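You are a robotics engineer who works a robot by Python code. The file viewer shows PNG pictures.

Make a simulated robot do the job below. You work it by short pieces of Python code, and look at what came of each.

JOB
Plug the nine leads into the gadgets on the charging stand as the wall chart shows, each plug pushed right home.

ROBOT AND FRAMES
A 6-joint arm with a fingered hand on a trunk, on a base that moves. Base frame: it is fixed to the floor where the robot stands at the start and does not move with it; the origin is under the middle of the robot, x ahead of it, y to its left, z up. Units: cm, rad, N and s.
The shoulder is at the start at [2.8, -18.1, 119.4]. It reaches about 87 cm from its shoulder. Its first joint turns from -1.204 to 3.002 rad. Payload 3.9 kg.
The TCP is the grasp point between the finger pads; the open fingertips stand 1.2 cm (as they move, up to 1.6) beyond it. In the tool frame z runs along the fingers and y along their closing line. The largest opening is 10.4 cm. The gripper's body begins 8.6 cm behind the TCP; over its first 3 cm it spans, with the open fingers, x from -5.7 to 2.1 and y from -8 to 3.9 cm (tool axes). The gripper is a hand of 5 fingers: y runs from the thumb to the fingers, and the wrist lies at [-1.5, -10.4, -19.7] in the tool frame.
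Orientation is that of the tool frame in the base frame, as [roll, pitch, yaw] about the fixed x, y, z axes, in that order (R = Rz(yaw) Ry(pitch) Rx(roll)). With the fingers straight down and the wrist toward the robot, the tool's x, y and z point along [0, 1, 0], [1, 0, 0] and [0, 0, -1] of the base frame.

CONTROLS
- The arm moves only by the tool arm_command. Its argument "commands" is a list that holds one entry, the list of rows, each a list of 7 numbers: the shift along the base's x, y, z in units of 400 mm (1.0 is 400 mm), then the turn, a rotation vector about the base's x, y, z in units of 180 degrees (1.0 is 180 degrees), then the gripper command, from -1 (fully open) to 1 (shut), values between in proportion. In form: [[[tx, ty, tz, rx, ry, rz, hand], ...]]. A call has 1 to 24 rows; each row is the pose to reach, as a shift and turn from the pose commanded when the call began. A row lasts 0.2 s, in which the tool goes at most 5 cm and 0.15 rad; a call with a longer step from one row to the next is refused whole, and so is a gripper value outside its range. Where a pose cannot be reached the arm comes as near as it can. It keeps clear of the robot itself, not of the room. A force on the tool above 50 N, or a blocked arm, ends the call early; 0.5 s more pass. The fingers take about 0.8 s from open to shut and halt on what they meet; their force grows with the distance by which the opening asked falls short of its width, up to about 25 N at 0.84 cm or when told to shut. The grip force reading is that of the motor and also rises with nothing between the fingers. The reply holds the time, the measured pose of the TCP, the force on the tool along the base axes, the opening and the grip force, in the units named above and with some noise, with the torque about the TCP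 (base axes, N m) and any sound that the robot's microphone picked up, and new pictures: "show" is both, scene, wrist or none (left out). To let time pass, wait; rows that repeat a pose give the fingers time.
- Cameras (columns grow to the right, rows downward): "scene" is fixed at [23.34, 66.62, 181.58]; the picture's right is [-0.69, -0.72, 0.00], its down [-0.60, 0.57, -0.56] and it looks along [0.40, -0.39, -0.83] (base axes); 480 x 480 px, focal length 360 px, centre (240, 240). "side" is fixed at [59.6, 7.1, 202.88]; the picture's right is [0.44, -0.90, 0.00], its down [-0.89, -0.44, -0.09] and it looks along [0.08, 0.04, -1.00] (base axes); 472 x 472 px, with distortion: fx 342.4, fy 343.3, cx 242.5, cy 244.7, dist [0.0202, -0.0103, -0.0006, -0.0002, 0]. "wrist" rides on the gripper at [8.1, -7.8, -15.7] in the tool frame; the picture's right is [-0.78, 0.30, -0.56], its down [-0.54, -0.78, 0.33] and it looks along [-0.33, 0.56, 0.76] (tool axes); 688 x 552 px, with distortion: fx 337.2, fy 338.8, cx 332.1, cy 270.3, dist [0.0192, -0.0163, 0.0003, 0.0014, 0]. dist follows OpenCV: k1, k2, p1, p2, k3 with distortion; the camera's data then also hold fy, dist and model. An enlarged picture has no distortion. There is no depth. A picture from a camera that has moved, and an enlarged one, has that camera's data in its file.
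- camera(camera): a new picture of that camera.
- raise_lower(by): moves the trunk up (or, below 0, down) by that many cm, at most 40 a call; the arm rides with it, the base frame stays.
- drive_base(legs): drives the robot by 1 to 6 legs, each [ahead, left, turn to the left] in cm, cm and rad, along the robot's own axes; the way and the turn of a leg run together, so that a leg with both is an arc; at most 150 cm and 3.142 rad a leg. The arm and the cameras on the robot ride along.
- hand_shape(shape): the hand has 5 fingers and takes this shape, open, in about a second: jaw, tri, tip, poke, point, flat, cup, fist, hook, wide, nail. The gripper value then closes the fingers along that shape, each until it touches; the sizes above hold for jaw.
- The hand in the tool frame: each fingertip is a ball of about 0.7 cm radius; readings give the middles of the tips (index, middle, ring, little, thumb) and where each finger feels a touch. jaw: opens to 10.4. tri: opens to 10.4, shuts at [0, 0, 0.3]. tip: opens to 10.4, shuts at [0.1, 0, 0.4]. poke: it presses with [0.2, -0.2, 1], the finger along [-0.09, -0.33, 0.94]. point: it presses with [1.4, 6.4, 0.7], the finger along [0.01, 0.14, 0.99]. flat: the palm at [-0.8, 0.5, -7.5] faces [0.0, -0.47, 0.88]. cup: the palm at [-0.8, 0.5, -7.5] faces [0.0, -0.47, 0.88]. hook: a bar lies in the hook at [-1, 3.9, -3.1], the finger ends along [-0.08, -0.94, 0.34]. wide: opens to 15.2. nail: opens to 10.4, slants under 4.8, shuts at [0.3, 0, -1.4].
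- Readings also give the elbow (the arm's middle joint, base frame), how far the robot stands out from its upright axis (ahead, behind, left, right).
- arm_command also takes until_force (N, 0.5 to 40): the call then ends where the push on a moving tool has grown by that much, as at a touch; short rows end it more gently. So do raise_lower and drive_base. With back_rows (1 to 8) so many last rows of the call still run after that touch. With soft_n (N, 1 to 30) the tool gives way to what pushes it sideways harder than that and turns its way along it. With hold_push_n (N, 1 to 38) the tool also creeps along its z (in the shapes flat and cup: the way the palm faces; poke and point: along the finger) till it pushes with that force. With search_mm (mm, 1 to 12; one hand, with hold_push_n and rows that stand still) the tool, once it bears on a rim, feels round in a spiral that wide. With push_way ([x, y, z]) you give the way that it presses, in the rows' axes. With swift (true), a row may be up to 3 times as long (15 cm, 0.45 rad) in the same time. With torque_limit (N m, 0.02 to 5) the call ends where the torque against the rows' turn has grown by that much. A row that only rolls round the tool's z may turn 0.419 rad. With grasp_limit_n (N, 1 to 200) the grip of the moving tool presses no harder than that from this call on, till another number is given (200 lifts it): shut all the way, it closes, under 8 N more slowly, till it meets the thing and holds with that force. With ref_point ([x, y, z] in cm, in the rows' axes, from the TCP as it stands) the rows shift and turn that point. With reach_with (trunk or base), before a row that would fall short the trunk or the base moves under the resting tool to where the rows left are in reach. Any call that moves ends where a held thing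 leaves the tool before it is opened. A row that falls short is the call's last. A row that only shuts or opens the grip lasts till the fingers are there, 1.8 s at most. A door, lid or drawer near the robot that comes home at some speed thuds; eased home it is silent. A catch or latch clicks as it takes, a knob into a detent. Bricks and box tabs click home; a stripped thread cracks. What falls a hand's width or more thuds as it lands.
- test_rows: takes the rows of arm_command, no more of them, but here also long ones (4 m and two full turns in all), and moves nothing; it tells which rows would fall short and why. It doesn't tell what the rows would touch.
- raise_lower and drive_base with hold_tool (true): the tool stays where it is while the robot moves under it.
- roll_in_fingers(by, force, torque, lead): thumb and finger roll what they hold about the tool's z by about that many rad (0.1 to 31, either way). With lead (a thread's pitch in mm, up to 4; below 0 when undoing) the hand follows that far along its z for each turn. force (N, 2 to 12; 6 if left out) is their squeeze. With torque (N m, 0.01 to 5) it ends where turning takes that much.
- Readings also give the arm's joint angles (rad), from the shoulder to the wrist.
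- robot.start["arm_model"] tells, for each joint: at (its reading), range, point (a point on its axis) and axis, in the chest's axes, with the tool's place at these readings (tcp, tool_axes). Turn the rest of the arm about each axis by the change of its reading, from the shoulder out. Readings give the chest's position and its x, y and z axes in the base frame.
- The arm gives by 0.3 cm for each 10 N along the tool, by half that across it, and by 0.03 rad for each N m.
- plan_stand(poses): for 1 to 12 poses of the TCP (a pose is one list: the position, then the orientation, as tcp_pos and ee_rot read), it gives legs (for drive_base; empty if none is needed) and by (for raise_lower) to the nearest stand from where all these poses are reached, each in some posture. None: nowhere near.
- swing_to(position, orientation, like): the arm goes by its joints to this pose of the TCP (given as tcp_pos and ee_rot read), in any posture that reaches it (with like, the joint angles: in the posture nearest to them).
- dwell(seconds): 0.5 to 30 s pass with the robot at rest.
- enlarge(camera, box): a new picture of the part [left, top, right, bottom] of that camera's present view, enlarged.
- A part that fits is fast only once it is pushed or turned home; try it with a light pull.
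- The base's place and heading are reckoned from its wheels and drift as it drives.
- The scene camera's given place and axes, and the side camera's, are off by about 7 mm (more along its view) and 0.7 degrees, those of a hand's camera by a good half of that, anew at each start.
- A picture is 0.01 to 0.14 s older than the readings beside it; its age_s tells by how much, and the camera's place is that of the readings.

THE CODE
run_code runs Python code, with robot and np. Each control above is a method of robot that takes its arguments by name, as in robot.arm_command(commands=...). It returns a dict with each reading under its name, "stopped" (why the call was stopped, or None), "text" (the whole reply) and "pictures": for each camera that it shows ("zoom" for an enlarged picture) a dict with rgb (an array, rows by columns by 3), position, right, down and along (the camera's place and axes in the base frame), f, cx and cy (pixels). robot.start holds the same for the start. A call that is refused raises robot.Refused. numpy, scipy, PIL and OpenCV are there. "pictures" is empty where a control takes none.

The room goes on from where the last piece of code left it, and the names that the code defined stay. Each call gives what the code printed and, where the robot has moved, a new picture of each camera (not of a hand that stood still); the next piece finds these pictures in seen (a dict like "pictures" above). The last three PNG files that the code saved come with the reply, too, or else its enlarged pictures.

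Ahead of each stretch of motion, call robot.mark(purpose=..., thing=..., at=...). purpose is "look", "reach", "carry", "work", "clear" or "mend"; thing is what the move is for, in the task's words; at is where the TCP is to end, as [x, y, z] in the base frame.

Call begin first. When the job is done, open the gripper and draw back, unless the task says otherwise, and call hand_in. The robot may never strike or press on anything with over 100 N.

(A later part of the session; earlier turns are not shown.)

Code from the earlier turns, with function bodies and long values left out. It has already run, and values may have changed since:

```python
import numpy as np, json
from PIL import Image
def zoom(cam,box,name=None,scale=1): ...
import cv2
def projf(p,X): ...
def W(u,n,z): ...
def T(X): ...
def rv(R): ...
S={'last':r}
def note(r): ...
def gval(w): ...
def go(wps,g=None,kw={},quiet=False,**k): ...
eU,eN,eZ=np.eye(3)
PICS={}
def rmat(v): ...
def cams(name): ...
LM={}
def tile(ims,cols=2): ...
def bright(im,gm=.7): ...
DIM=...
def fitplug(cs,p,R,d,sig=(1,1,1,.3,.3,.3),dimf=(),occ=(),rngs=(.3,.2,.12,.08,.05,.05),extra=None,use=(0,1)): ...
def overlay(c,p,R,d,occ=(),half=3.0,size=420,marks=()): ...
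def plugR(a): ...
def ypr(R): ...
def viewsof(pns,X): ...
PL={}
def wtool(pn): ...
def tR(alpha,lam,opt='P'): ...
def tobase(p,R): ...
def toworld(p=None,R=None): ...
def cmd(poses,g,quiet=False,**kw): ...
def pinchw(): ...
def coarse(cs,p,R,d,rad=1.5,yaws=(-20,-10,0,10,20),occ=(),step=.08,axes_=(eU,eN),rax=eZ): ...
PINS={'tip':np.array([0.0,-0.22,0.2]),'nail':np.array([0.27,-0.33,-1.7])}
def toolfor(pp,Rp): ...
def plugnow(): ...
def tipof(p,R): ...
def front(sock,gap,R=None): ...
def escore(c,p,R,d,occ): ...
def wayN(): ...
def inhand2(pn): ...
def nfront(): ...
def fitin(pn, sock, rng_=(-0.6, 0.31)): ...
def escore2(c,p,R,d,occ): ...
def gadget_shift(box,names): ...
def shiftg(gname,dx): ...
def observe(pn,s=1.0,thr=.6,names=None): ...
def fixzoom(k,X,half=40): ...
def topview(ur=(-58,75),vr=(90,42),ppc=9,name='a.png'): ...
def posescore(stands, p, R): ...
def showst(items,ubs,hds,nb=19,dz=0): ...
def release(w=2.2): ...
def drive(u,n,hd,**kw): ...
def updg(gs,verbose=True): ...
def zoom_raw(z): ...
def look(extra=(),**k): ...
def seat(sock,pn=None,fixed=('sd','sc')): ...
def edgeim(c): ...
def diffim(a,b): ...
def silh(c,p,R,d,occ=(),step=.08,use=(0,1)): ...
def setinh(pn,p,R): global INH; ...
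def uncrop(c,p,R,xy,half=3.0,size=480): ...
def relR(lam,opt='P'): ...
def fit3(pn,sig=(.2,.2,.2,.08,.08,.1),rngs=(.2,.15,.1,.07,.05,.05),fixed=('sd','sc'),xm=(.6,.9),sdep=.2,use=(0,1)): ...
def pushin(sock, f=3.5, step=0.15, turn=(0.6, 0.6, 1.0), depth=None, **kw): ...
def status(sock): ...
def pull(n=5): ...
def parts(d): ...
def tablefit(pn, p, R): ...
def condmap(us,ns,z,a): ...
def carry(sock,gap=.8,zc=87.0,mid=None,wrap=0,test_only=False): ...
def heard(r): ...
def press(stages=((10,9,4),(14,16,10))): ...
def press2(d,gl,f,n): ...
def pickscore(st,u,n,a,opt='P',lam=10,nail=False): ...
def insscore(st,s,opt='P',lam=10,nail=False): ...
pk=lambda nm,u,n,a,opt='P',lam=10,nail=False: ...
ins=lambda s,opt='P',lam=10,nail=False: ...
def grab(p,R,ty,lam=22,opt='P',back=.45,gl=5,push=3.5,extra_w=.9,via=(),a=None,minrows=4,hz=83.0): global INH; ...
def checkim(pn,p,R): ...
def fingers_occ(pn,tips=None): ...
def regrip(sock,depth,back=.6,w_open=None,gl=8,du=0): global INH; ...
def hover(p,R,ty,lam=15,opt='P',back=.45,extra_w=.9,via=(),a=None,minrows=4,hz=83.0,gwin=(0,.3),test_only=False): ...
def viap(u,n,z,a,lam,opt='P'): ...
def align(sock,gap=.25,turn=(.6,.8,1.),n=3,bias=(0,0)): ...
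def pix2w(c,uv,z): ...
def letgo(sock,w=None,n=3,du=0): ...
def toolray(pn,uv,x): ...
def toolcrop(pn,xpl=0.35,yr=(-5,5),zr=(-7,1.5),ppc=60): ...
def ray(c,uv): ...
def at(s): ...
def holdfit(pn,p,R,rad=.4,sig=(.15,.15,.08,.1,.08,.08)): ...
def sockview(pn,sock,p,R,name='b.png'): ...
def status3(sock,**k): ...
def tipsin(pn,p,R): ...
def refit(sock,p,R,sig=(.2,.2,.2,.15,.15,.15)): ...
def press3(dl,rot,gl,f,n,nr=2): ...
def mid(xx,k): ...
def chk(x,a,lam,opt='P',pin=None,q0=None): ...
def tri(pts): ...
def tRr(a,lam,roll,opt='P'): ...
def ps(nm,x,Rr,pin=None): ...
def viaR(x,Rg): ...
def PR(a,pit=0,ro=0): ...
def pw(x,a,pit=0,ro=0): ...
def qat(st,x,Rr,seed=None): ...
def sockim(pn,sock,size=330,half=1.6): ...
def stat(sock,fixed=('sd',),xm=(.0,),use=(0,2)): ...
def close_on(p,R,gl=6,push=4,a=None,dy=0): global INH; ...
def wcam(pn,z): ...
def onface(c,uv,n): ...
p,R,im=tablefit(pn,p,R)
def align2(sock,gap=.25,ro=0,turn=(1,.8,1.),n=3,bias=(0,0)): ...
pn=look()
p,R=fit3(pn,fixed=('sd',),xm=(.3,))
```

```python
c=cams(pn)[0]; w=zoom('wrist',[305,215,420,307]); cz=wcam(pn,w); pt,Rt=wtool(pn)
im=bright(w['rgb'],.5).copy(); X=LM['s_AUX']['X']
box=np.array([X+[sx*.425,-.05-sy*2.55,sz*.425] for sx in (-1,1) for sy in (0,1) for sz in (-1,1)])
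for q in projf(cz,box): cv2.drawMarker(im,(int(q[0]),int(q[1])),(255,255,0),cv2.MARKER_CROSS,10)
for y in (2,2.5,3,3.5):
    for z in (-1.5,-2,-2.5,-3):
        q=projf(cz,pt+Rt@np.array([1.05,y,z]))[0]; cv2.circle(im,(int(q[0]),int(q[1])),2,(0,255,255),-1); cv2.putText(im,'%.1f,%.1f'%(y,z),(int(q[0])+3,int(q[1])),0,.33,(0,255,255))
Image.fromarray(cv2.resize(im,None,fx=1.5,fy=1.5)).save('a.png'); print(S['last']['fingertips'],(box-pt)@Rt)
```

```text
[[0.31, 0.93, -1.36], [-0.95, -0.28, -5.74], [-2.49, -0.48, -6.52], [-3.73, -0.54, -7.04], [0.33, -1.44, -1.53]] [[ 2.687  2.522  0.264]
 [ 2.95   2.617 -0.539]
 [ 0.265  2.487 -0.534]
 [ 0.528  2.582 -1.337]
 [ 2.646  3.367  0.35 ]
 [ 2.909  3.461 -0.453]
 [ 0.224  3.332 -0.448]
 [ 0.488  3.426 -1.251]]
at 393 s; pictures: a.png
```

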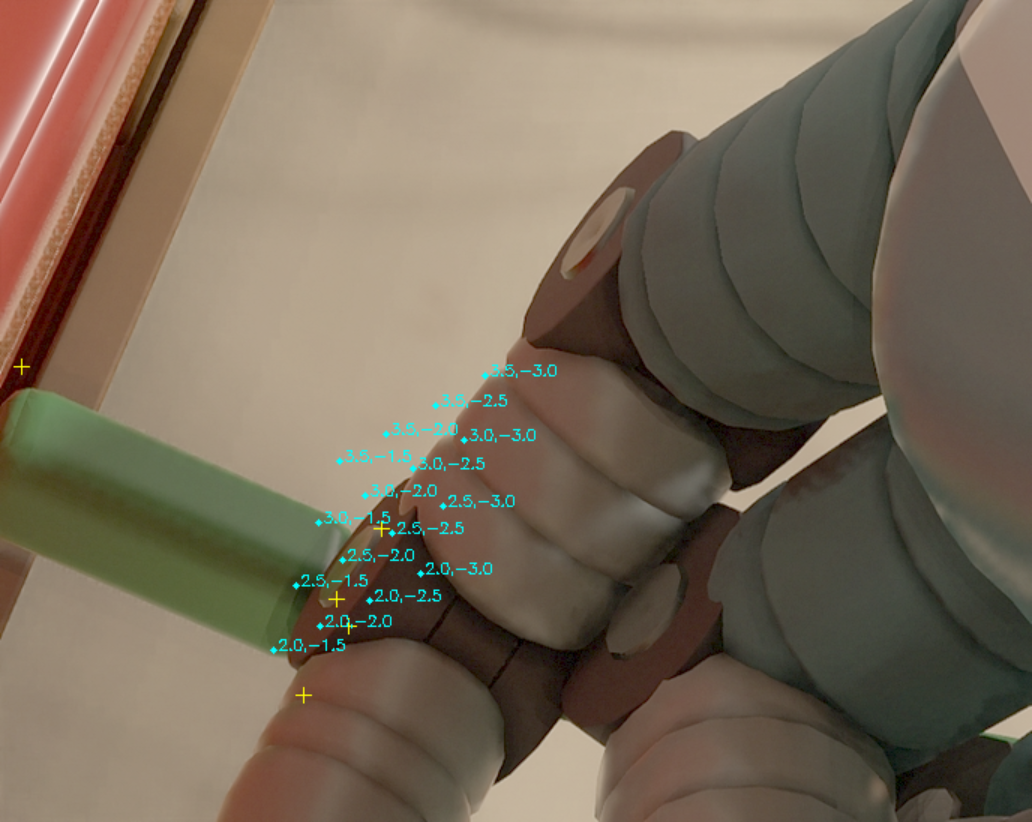

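```python
def align2(sock,gap=.25,ro=0,pit=0,turn=(1,1,1.),n=3,bias=(0,0)):
    d=DIM[S['ty']]; p,R=plugnow(); X=LM['s_'+sock]['X']; t0=tipof(p,R); e=X-eN*gap-t0+[bias[0],0,bias[1]]; Lt=d['L']/2+d['ml']
    w=rv(R.T@PR(0,pit,ro))*np.array(turn); poses=[]
    for i in range(1,n+1):
        k=min(1,i/(n-1)); k1=min(1,k*1.6); Rk=R@rmat(w*k1); poses.append(tobase(*toolfor(t0+e*[k1,k,k1]-Rk[:,0]*Lt,Rk)))
    return cmd(poses,S['g'])
r=align2('SIN',.38,ro=-3.5,pit=3,bias=(-.05,-.02))
updg(['SP'],False); pn=look(); p,R=fit3(pn,fixed=('sd',),xm=(.3,)); print(tipsin(pn,p,R),tipof(p,R)-LM['s_SIN']['X'])
```

```text
t 393.7 tcp [ 9.753 80.033 83.03 ] F [0.036 0.093 0.4  ] w 0.7 gf 3.5 q [ 0.658  0.185  1.112 -0.653 -1.428  1.566] stop None
    ['touch: [[0.24, 0.47, -1.32], -, -, -, [0.13, -0.79, -1.39]]', "joints allow a turn about the tool's z of: [0.873, -3.142]"]
w124 n 12 jit [ 0.033  0.036  0.063 -0.    -0.002  0.002] tool [10.258 80.379 83.022]
plug [ 9.872 80.834 84.214] [-0.5 -2.7 -1.6] tip [ 9.889 82.797 84.124] [0.91, 0.31] inhand [ 0.742 -0.165 -1.095]
[-0.51  -1.062  0.417 -0.633  1.333  0.285] [-0.08  -0.337 -0.13 ]
at 394 s; pictures: scene, wrist, side, a.png
```

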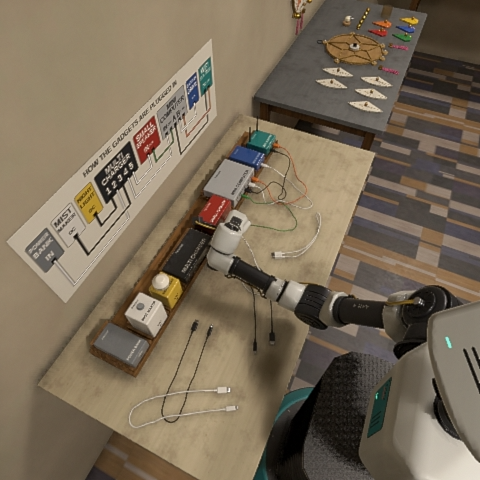

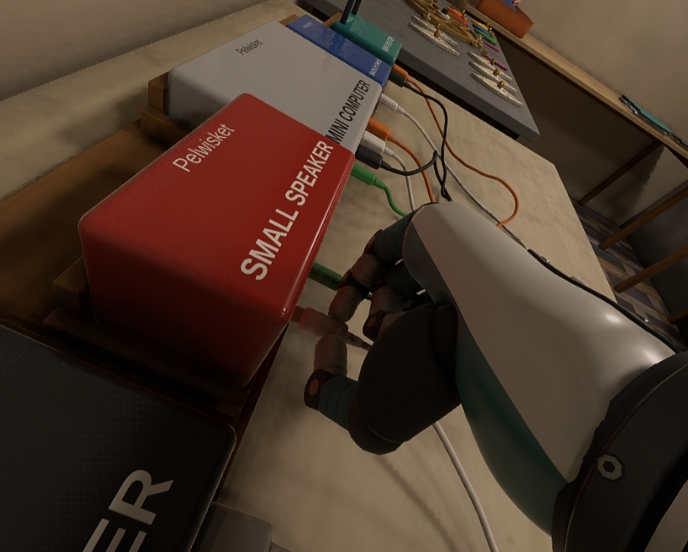

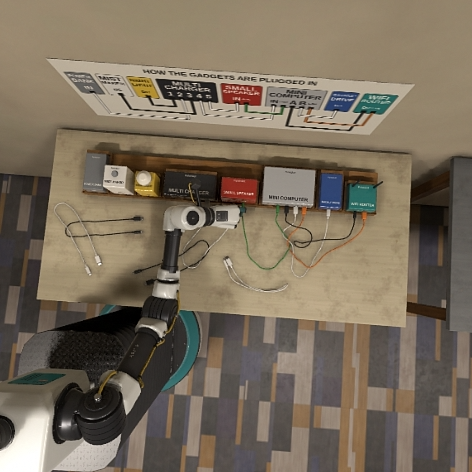

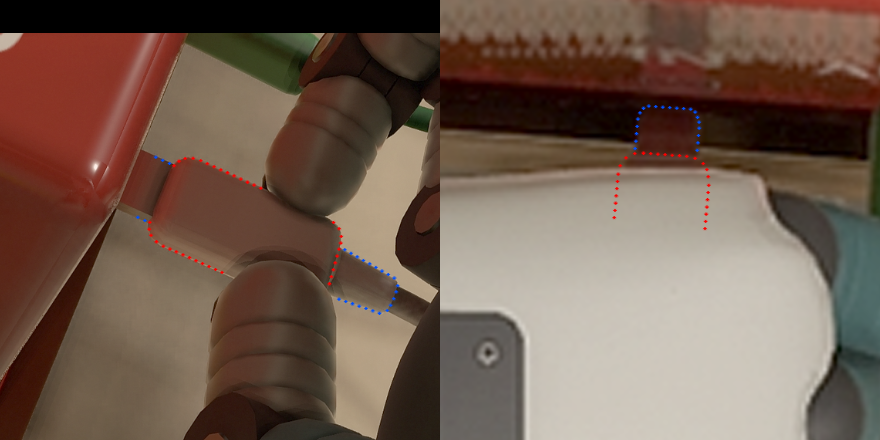

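```python
def pushin2(sock,f=3,depth=.45,gl=7,bias=(0,0),step=.15,pre=2):
    p,R=plugnow(); e=LM['s_'+sock]['X']-tipof(p,R); pw_,Rw=toworld(); lat=np.array([e[0]+bias[0],0,e[2]+bias[1]]); y0=max(0,e[1]-.2)
    poses=[tobase(pw_+lat+[0,y0*(i+1)/pre,0],Rw) for i in range(pre)]
    ys=np.arange(y0+step,e[1]+depth+step/2,step); poses+=[tobase(pw_+lat+[0,y,0],Rw) for y in ys]
    r=cmd(poses,1.0,until_force=f,grasp_limit_n=gl); print('tip-socket',tipof(*plugnow())-LM['s_'+sock]['X']); return r
r=pushin2('SIN',f=3,depth=.45,gl=7,bias=(-.02,-.01)); pn,p,R=stat('SIN')
```

```text
t 396.1 tcp [ 9.964 80.519 83.22 ] F [-0.027 -1.17  -0.1  ] w 0.72 gf 5.9 q [ 0.675  0.187  1.084 -0.653 -1.415  1.571] stop stopped in row 6: the force on the tool changed by as much as was asked; the commanded pose now lies on the row's line, as far along as the tool got
    ['touch: [[0.14, 0.43, -1.23], -, -, -, [0.19, -0.78, -1.31]]', "joints allow a turn about the tool's z of: [0.873, -2.967]", "stopped in row 6: the force on the tool changed by as much as was asked; the commanded pose now lies on the row's line, as far along as the tool got"]
tip-socket [0.133 0.145 0.066]
plug [10.033 81.249 84.354] [-0.2 -1.  -0.9] tip [10.041 83.213 84.319] [0.88, 0.3] inhand [ 0.624 -0.153 -1.134]
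tips [-0.379 -1.043  0.435 -0.497  1.351  0.277] tip-socket [0.072 0.079 0.066] centre-socket [0.064 0.101]
at 396 s; pictures: scene, wrist, side, a.png
```

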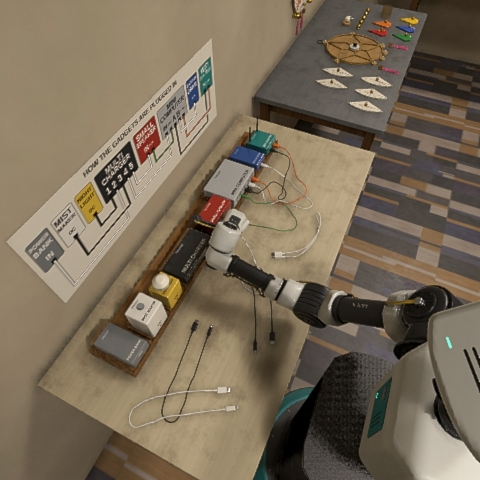

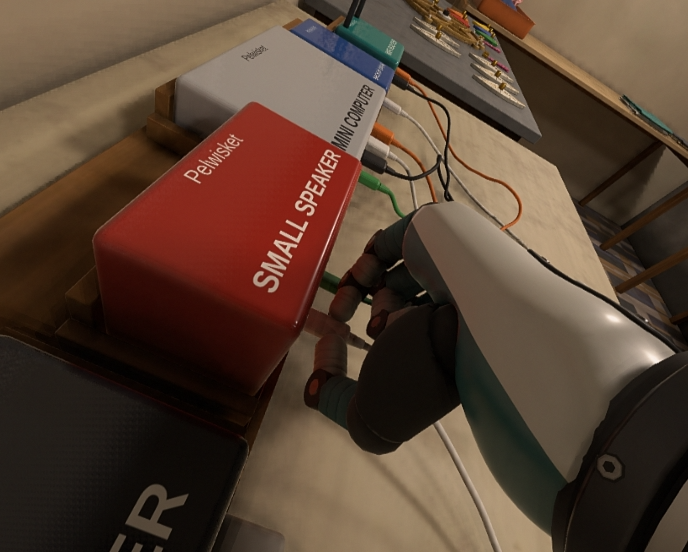

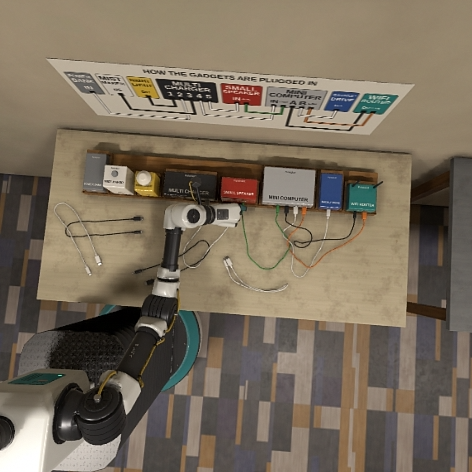

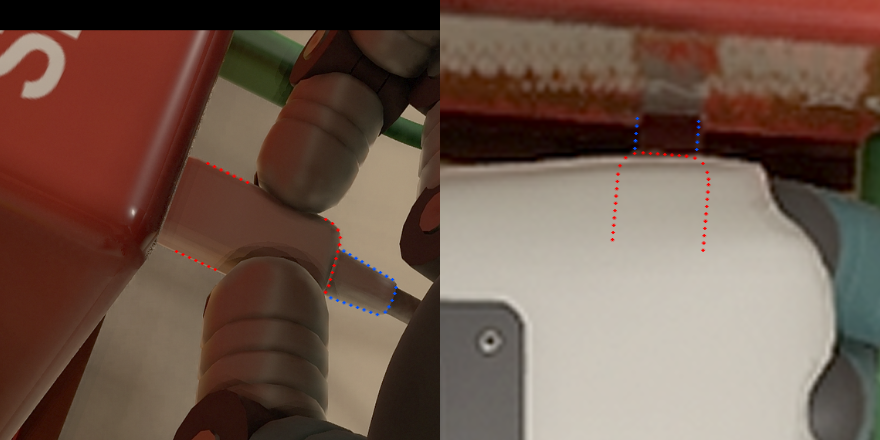

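```python
r=press2((-.08,-.08),8,3.5,5); pn,p,R=stat('SIN')
```

```text
t 397.6 tcp [ 9.951 80.568 83.22 ] F [-0.657 -3.608  0.6  ] mean [-0.058 -3.338  0.14 ] gf 8.6 tips [0.44, 0.97, -1.26] [0.29, -1.3, -1.54] [] None
plug [ 9.999 81.26  84.406] [ 1.   0.9 -0.6] tip [ 9.965 83.224 84.437] [0.89, 0.28] inhand [ 0.606 -0.172 -1.204]
tips [-0.258 -1.082  0.39  -0.465  1.196  0.249] tip-socket [-0.003  0.09   0.183] centre-socket [0.031 0.153]
at 398 s; pictures: scene, wrist, side, a.png
```

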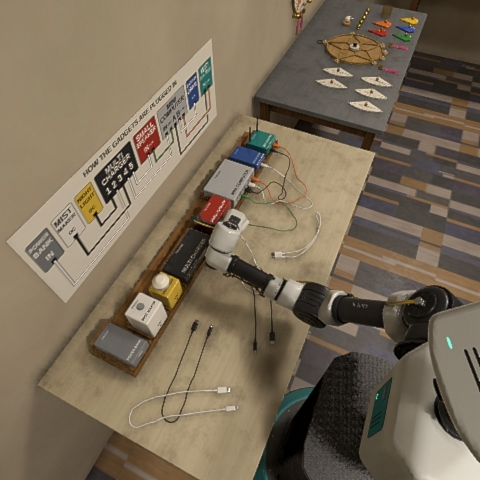

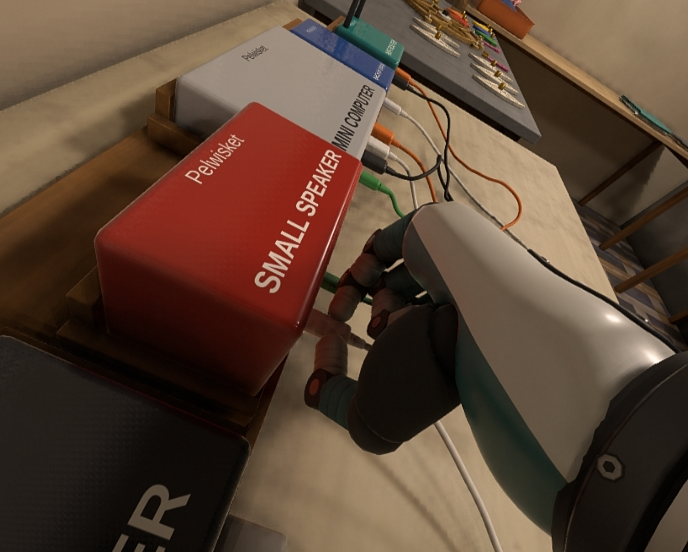

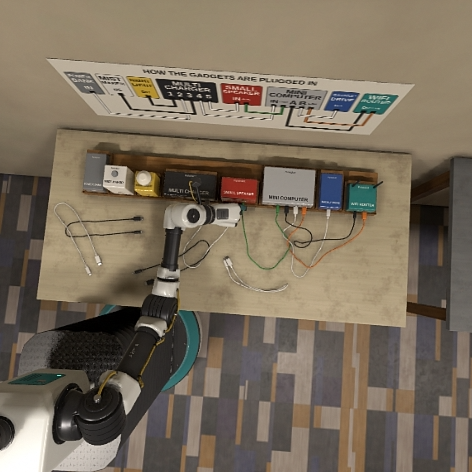

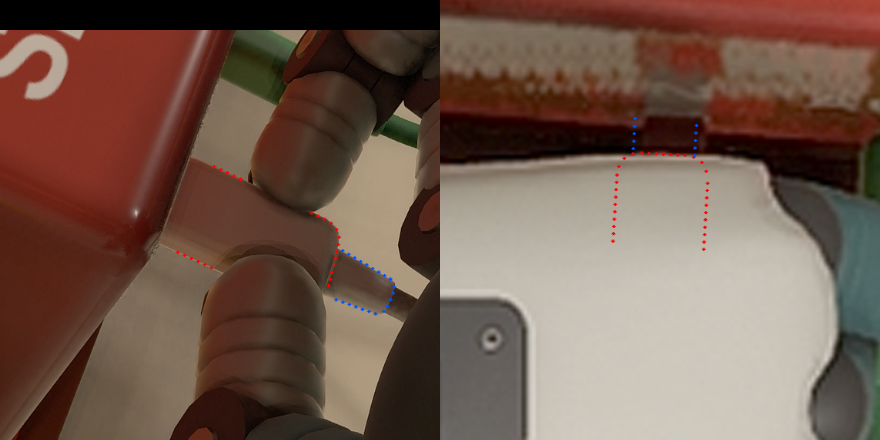

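```python
X=LM['s_SIN']['X']; ims=[]
def markim(k,X,pts,half=10,size=560):
    z=fixzoom(k,X,half=half); im=cv2.resize(bright(z['rgb'],.55),(size,size),interpolation=cv2.INTER_CUBIC); s=size/z['rgb'].shape[0]
    for q in projf(z,np.array(pts)): cv2.drawMarker(im,(int(round(q[0]*s)),int(round(q[1]*s))),(255,255,0),cv2.MARKER_CROSS,8)
    return im
pts=[X+[sx*.415,0,0] for sx in (-1,1)]+[LM['s_AUX']['X']+[sx*.425,-1,0] for sx in (-1,1)]
Image.fromarray(tile([markim('sd',X+[1,0,0],pts,8),markim('sc',X,pts,12)],2)).save('a.png')
Image.fromarray(diffim('w124',pn)).save('b.png')
```

```text
at 398 s; pictures: a.png, b.png
```

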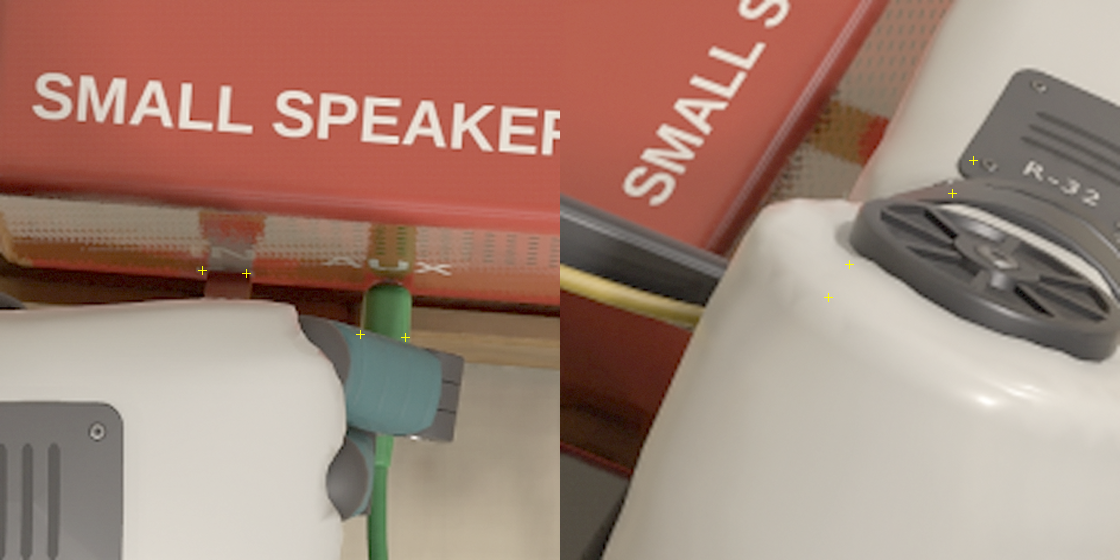

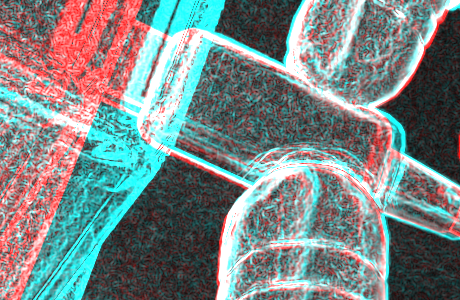

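```python
pw_,Rw=toworld(); c0=pinchw(); Q_=rmat(np.radians([-1.3,0,0])); b=c0+Q_@(pw_-c0); lat=np.array([-.06,0,-.1])
poses=[tobase(pw_+[0,-.25,0],Rw),tobase(b+lat+[0,-.28,0],Q_@Rw)]
r=cmd(poses,1.0,grasp_limit_n=8); pn,p,R=stat('SIN')
```

```text
t 398.6 tcp [ 9.88  80.413 83.06 ] F [-0.082  0.891  1.8  ] w 0.71 gf 3.5 q [ 0.682  0.183  1.073 -0.654 -1.426  1.559] stop None
    ['touch: [[0.35, 0.44, -1.23], -, -, -, [0.17, -0.73, -1.48]]', "joints allow a turn about the tool's z of: [0.873, -2.967]"]
plug [ 9.912 81.257 84.315] [-1.5  3.3 -0.1] tip [ 9.963 83.218 84.427] [0.88, 0.27] inhand [ 0.735 -0.161 -1.193]
tips [-0.46  -1.139  0.442 -0.606  1.303  0.212] tip-socket [-0.006  0.084  0.174] centre-socket [-0.057  0.062]
at 399 s; pictures: scene, wrist, side, a.png
```

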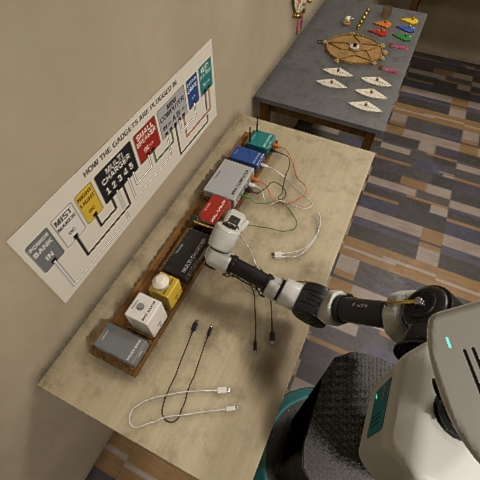

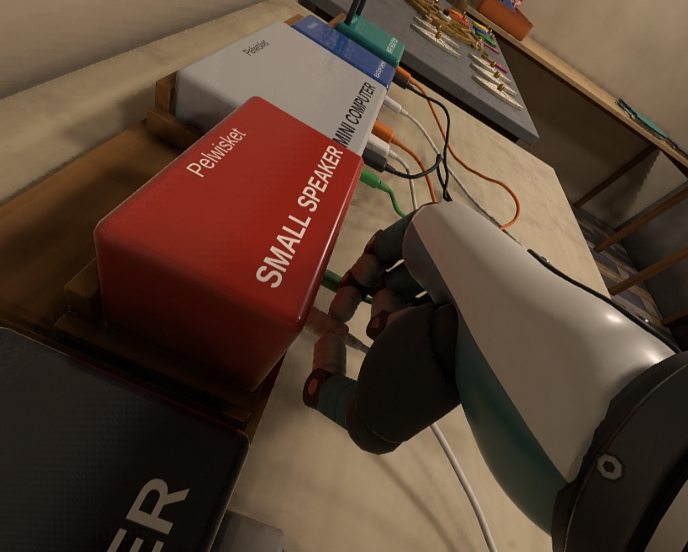

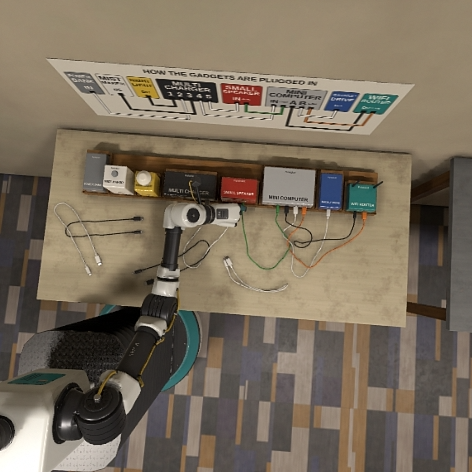

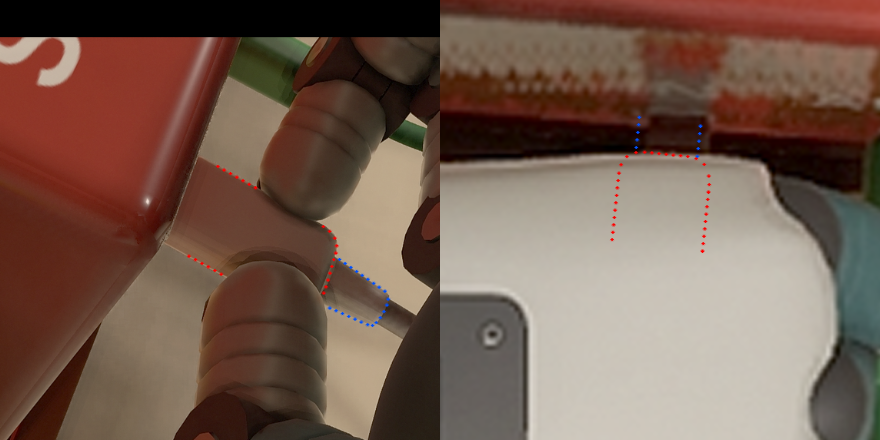

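```python
r=press2((.06,.15),14,9,7); pn,p,R=stat('SIN')
```

```text
t 400.5 tcp [10.116 80.632 83.13 ] F [ 1.937 -7.412  0.5  ] mean [ 0.532 -6.831  0.87 ] gf 13.6 tips [0.66, 0.93, -1.35] [0.17, -1.38, -1.54] [] None
plug [10.01  81.56  84.602] [ 5.2 -2.2  0.3] tip [ 9.832 83.515 84.528] [0.77, 0.28] inhand [ 0.766 -0.266 -1.4  ]
tips [-0.273 -1.129  0.316 -0.605  1.19  -0.035] tip-socket [-0.136  0.381  0.274] centre-socket [0.042 0.348]
at 401 s; pictures: scene, wrist, side, a.png
```

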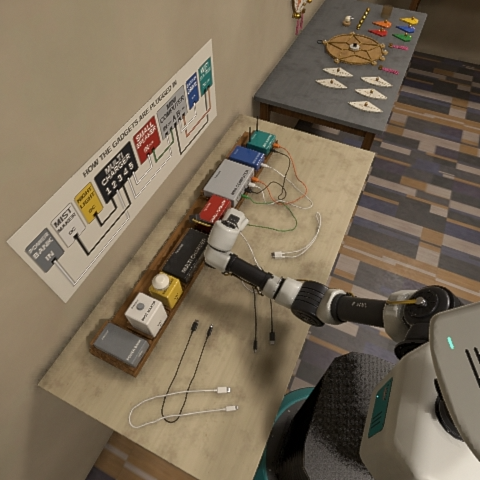

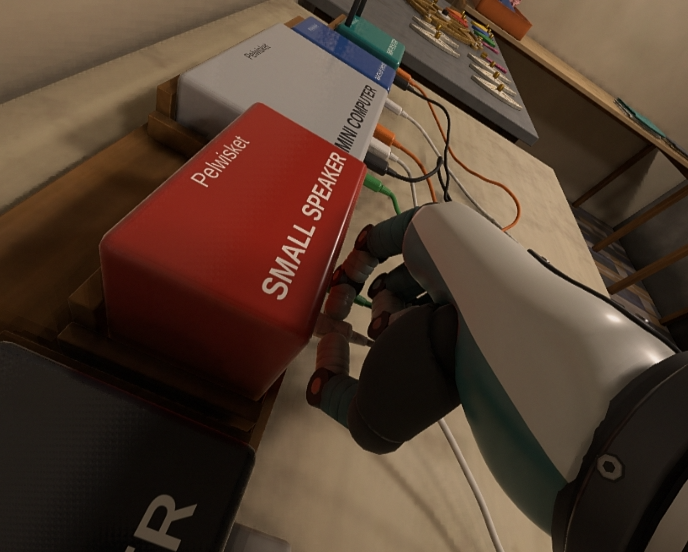

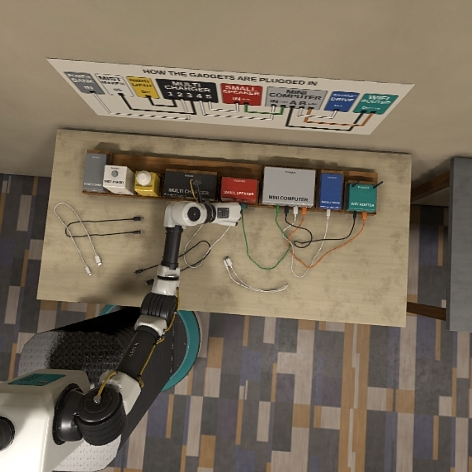

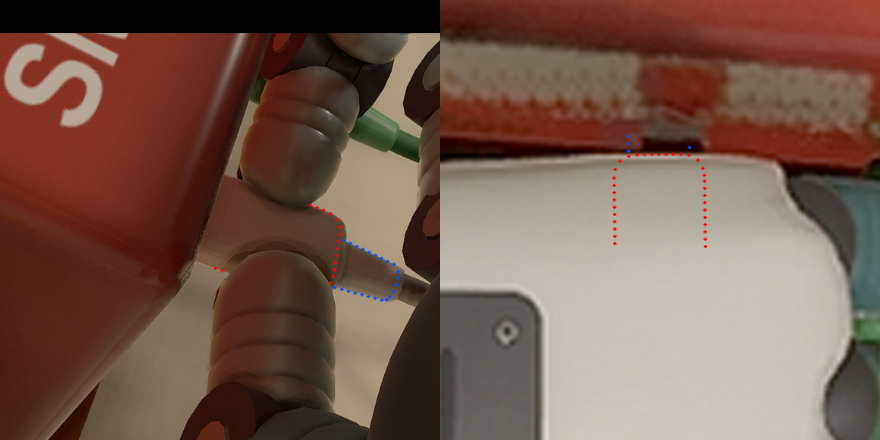

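```python
r=press2((-.2,-.03),16,13,8); pn,p,R=stat('SIN')
```

```text
t 402.6 tcp [ 9.74  81.101 83.08 ] F [-0.499 -9.252  1.8  ] mean [  1.017 -10.016   1.39 ] gf 16.0 tips [0.3, 1.03, -1.23] [0.55, -1.3, -1.56] [] None
plug [ 9.876 81.548 84.637] [ 6.9  5.1 -0.1] tip [ 9.642 83.491 84.81 ] [0.42, 0.0] inhand [ 0.384 -0.107 -1.527]
tips [-0.204 -1.116  0.092  0.197  1.215  0.026] tip-socket [-0.327  0.357  0.557] centre-socket [-0.092  0.383]
at 403 s; pictures: scene, wrist, side, a.png
```

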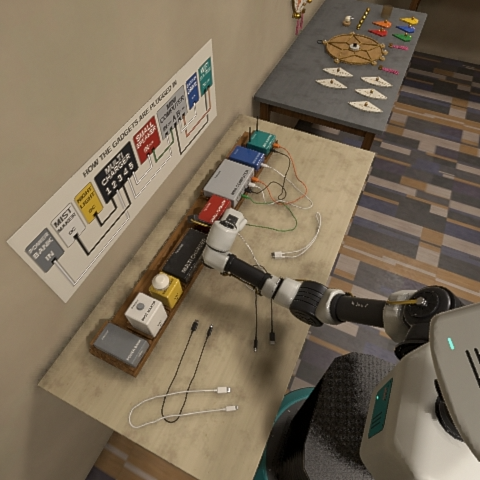

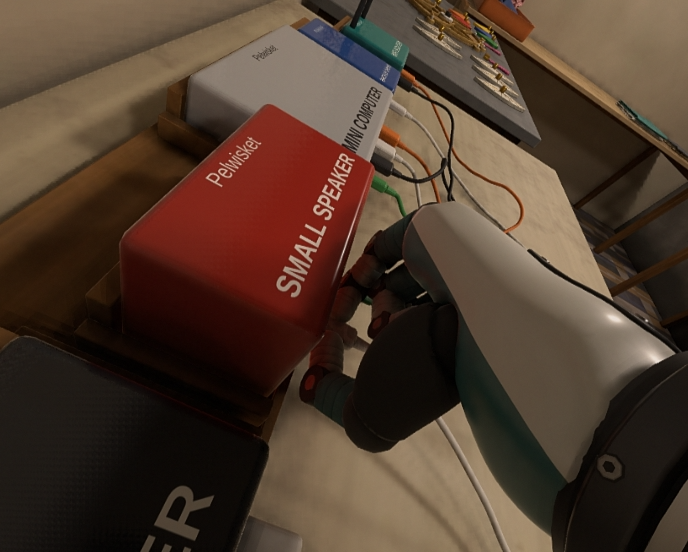

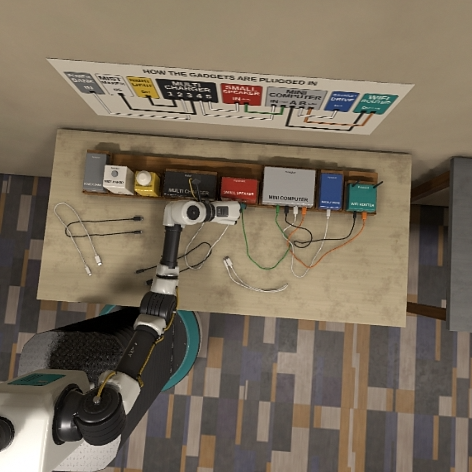

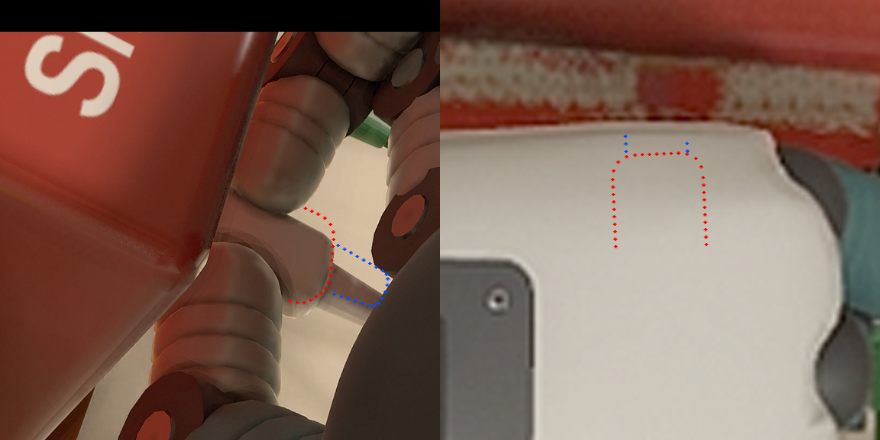

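```python
robot.mark(purpose='mend',thing='white lead, small plug in the speaker IN',at=list(W(9.9,81,84.1)))
pw_,Rw=toworld(); X=LM['s_SIN']['X']; Rg=tR(0,30)
up=tobase(np.array([X[0]+.08,80.0,86.3]),Rg)
r=cmd([tobase(pw_+[0,-.25,.05],Rw)],gval(1.9),quiet=True)
r=go([tobase(pw_+[0,-.6,1.3],Rw),up],None,quiet=True)
note(robot.hand_shape(shape='tip')); S['g']=-1.; PIN=PINS['tip']
updg(['SP']); pn=look(extra=[X-[0,1.5,0]]); 
cs=viewsof([pn],X-[0,1.5,0])+[fixzoom('sd',X-[0,1.5,0],half=20),fixzoom('sc',X-[0,1.5,0],half=20)]; d=DIM['C']
p=front('SIN',-.3); p,R=coarse(cs[:1],p,plugR(0),d,.5,(-6,-3,0,3,6),step=.05); p,R,_,inf=fitplug(cs,p,R,d,sig=(.3,.1,.1,.05,.08,.08),rngs=(.15,.1,.08,.05,.05),use=(0,1,2))
print(p,ypr(R),inf['inl'],tipof(p,R)-X); Image.fromarray(tile([bright(overlay(k,p,R,d,size=440,half=2.8)) for k in cs],3)).save('a.png')
```

```text
SP shift [0.101 0.093] turn -0.01 deg 3
w130 n 16 jit [-0.005  0.076  0.015  0.    -0.     0.002] tool [ 9.767 80.222 86.074]
[ 9.7   81.822 84.292] [-10.    1.3  -1.7] [0.54, 0.5, 0.35] [0.074 0.622 0.083]
at 407 s; pictures: scene, wrist, side, a.png
```

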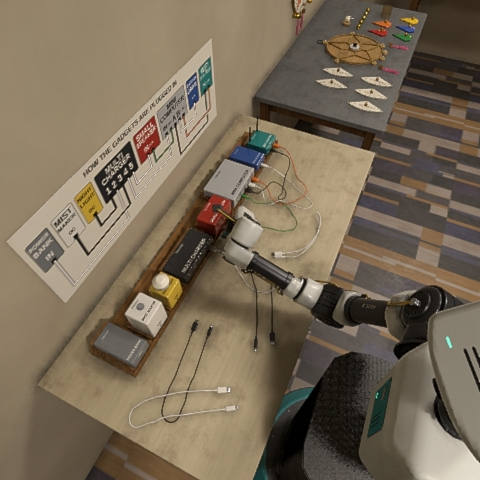

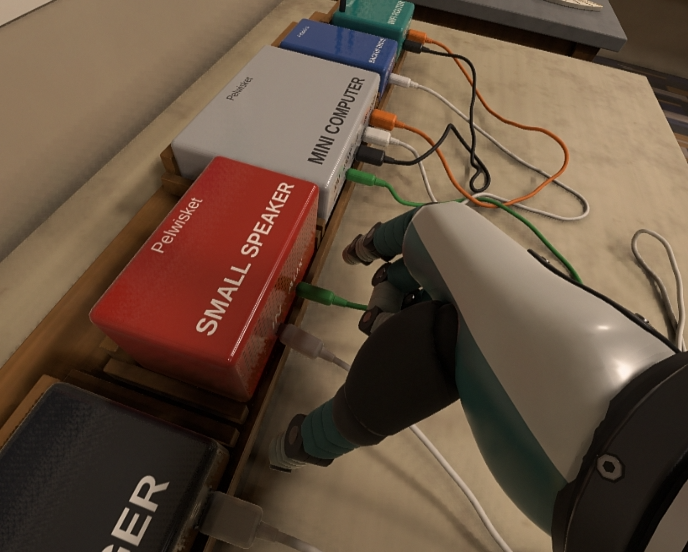

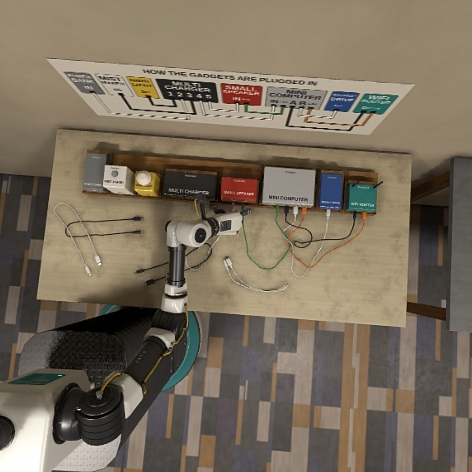

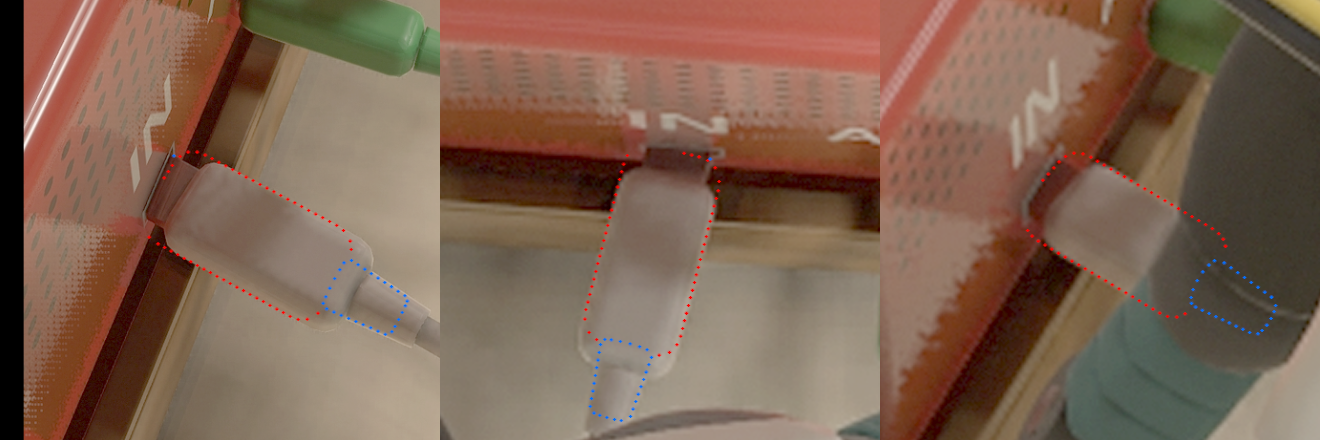

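```python
p,R,_,inf=fitplug(cs,p-R[:,0]*.33,R,d,sig=(.2,.1,.1,.05,.08,.08),rngs=(.15,.1,.08,.05,.05),use=(0,1,2)); print(p,ypr(R),inf['inl'],tipof(p,R)-X)
ov=[bright(overlay(k,p,R,d,size=330,half=2.8)) for k in cs]
a=ypr(R)[0]; Rg=tR(a*.6,30); x=p-R[:,0]*.6; pP,RP=p.copy(),R.copy()
robot.mark(purpose='reach',thing='white lead, small plug in the speaker IN',at=list(viaR(x,Rg)[0]))
r=go([viaR(x+[0,-.2,1.7],Rg)],gval(1.9),minrows=4,gwin=(0,.75),quiet=True)
r=cmd([viaR(x+[0,-.2*k,1.7*k],Rg) for k in (.7,.4,.15,0,0)],gval(1.9),until_force=3)
pn=look(); occ=fingers_occ(pn); c=cams(pn)[PICS[pn]['pinch']]
p,R,_,inf=fitplug([c,fixzoom('sd',p,half=20)],pP,RP,d,sig=(.1,.1,.1,.05,.05,.05),occ=occ,rngs=(.15,.1,.08,.05,.05),use=(0,1,2)); print(p,ypr(R),inf['inl'],tipsin(pn,p,R))
Image.fromarray(tile(ov+[bright(overlay(c,p,R,d,occ,size=330))],4)).save('a.png')
```

```text
[ 9.647 81.513 84.285] [-10.3   0.4  -4. ] [0.86, 0.65, 0.4] [0.029 0.312 0.046]
t 410.4 tcp [ 9.274 80.07  84.2  ] F [0.145 0.373 0.   ] w 2.02 gf 0.0 q [ 0.545  0.232  1.333 -0.482 -1.398  1.803] stop None
    ["joints allow a turn about the tool's z of: [1.571, -4.363]"]
w131 n 10 jit [-0.033  0.01  -0.055 -0.     0.     0.   ] tool [ 9.724 80.61  84.2  ]
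[ 9.66  81.515 84.25 ] [-10.4   1.2  -4.1] [0.8, 0.5] [-0.672 -1.826 -0.327 -0.952  1.539 -0.018]
at 410 s; pictures: scene, wrist, side, a.png
```

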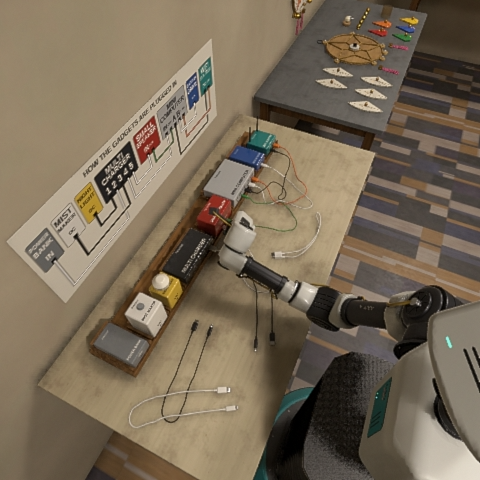

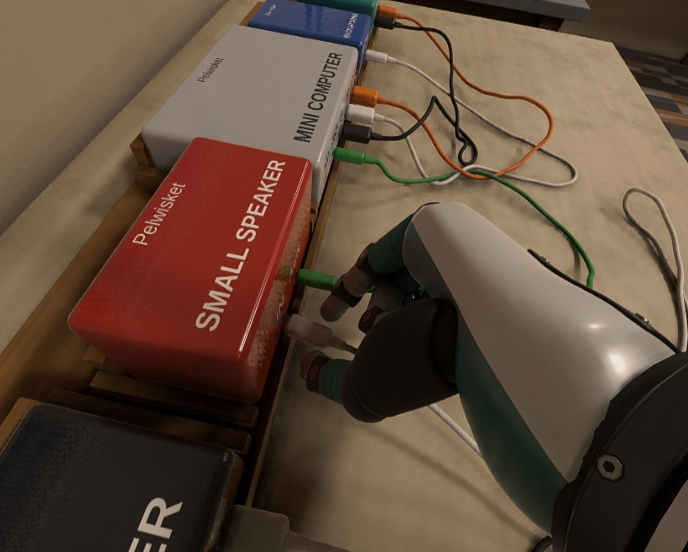

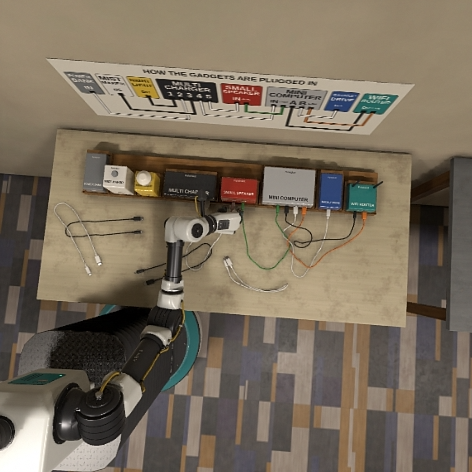

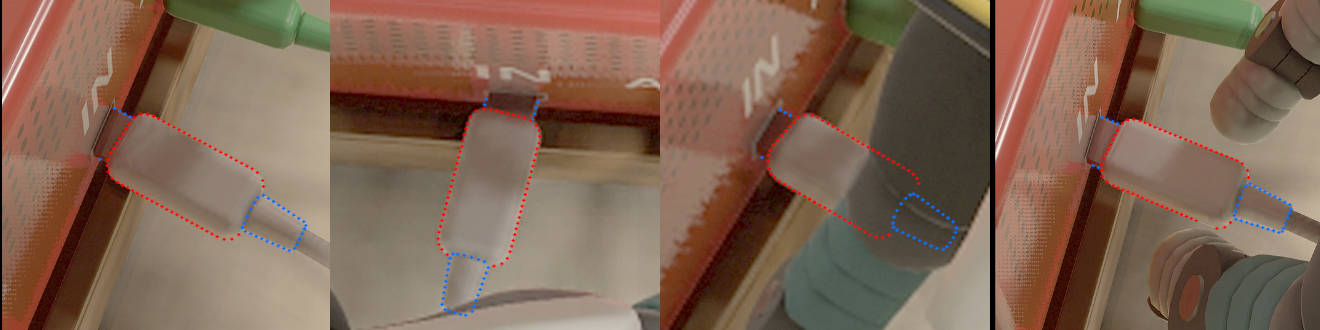

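```python
pw_,Rw=toworld()
r=cmd([tobase(pw_+[0,.1,.12],Rw)]*3,[gval(1.7),1.,1.],quiet=True,grasp_limit_n=8)
robot.mark(purpose='work',thing='white lead, small plug into the speaker IN',at=list(W(9.95,81.3,84.1)))
pw_,Rw=toworld(); c0=pinchw(); Q_=rmat(np.radians([0,0,6])); b=c0+Q_@(pw_-c0)
r=cmd([tobase(b+[.27,0,0],Q_@Rw)]*2,1.0,grasp_limit_n=10)
pn=look(verbose=False); setinh(pn,front('SIN',-.31),plugR(0)); p,R=fit3(pn,fixed=('sd',),xm=(-1.5,),sig=(.2,.2,.2,.08,.1,.1),use=(0,1,2),sdep=.5); print(tipsin(pn,p,R),tipof(p,R)-X,(p-X)[[0,2]])
```

```text
t 412.6 tcp [ 9.589 80.054 84.28 ] F [-0.766  0.514  1.   ] w 0.89 gf 9.9 q [ 0.513  0.271  1.386 -0.398 -1.36   1.71 ] stop None
    ['touch: [[0.11, 0.71, 0.37], -, -, -, [-0.02, -0.53, 0.26]]', "joints allow a turn about the tool's z of: [1.571, -4.189]"]
plug [10.039 81.452 84.151] [-0.2  1.1 -0.3] tip [10.046 83.417 84.19 ] [0.79, 0.47] inhand [0.608 0.079 0.622]
[-0.714 -0.972 -0.014 -0.867  1.136  0.2  ] [ 0.078  0.282 -0.063] [ 0.07  -0.103]
at 413 s; pictures: scene, wrist, side, a.png
```

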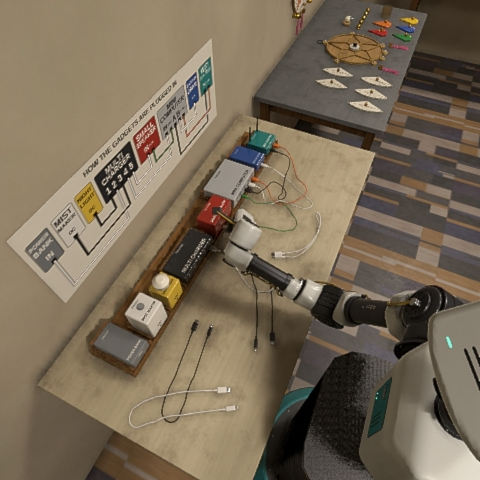

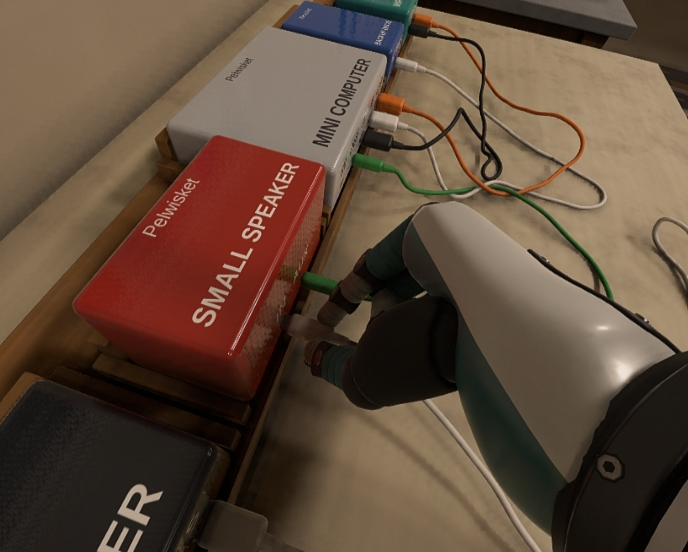

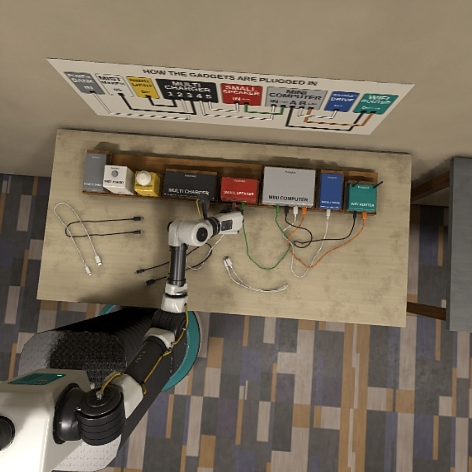

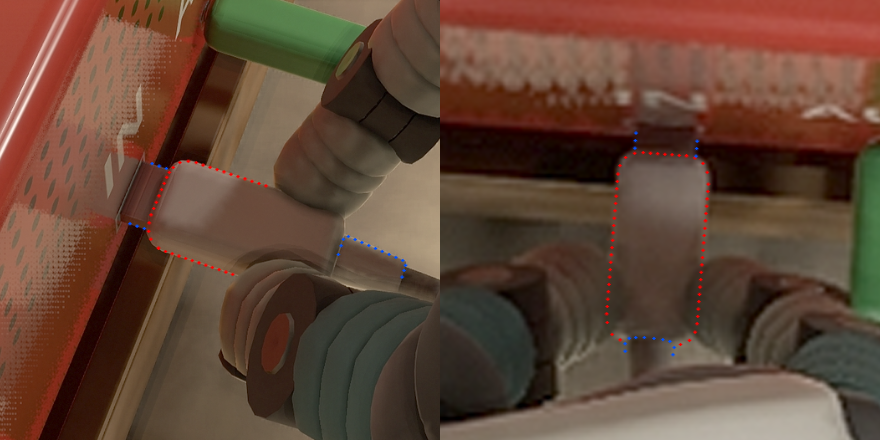

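```python
r=press2((-.1,.04),20,16,10)
updg(['SP']); pn=look(verbose=False); p,R=fit3(pn,fixed=('sd',),xm=(-1.5,),sig=(.2,.2,.2,.08,.1,.1),use=(0,2),rngs=(.25,.2,.15,.1,.07,.05)); print(tipsin(pn,p,R),tipof(p,R)-X,(p-X)[[0,2]])
```

```text
t 415.0 tcp [ 9.655 80.909 84.51 ] F [  0.8   -13.624   1.4  ] mean [  2.493 -11.461   0.47 ] gf 19.9 tips [0.02, 1.06, 0.48] [-0.26, -0.96, 0.21] ['heard: snap'] None
SP shift [0.101 0.093] turn -0.01 deg 3
plug [10.088 82.159 84.25 ] [ 3.2 -1.4 -0.9] tip [ 9.979 84.121 84.2  ] [0.67, 0.33] inhand [0.529 0.02  0.594]
[-0.696 -0.988 -0.032 -0.947  1.05   0.092] [ 0.01   0.986 -0.053] [ 0.119 -0.004]
at 415 s; pictures: scene, wrist, side, a.png
```

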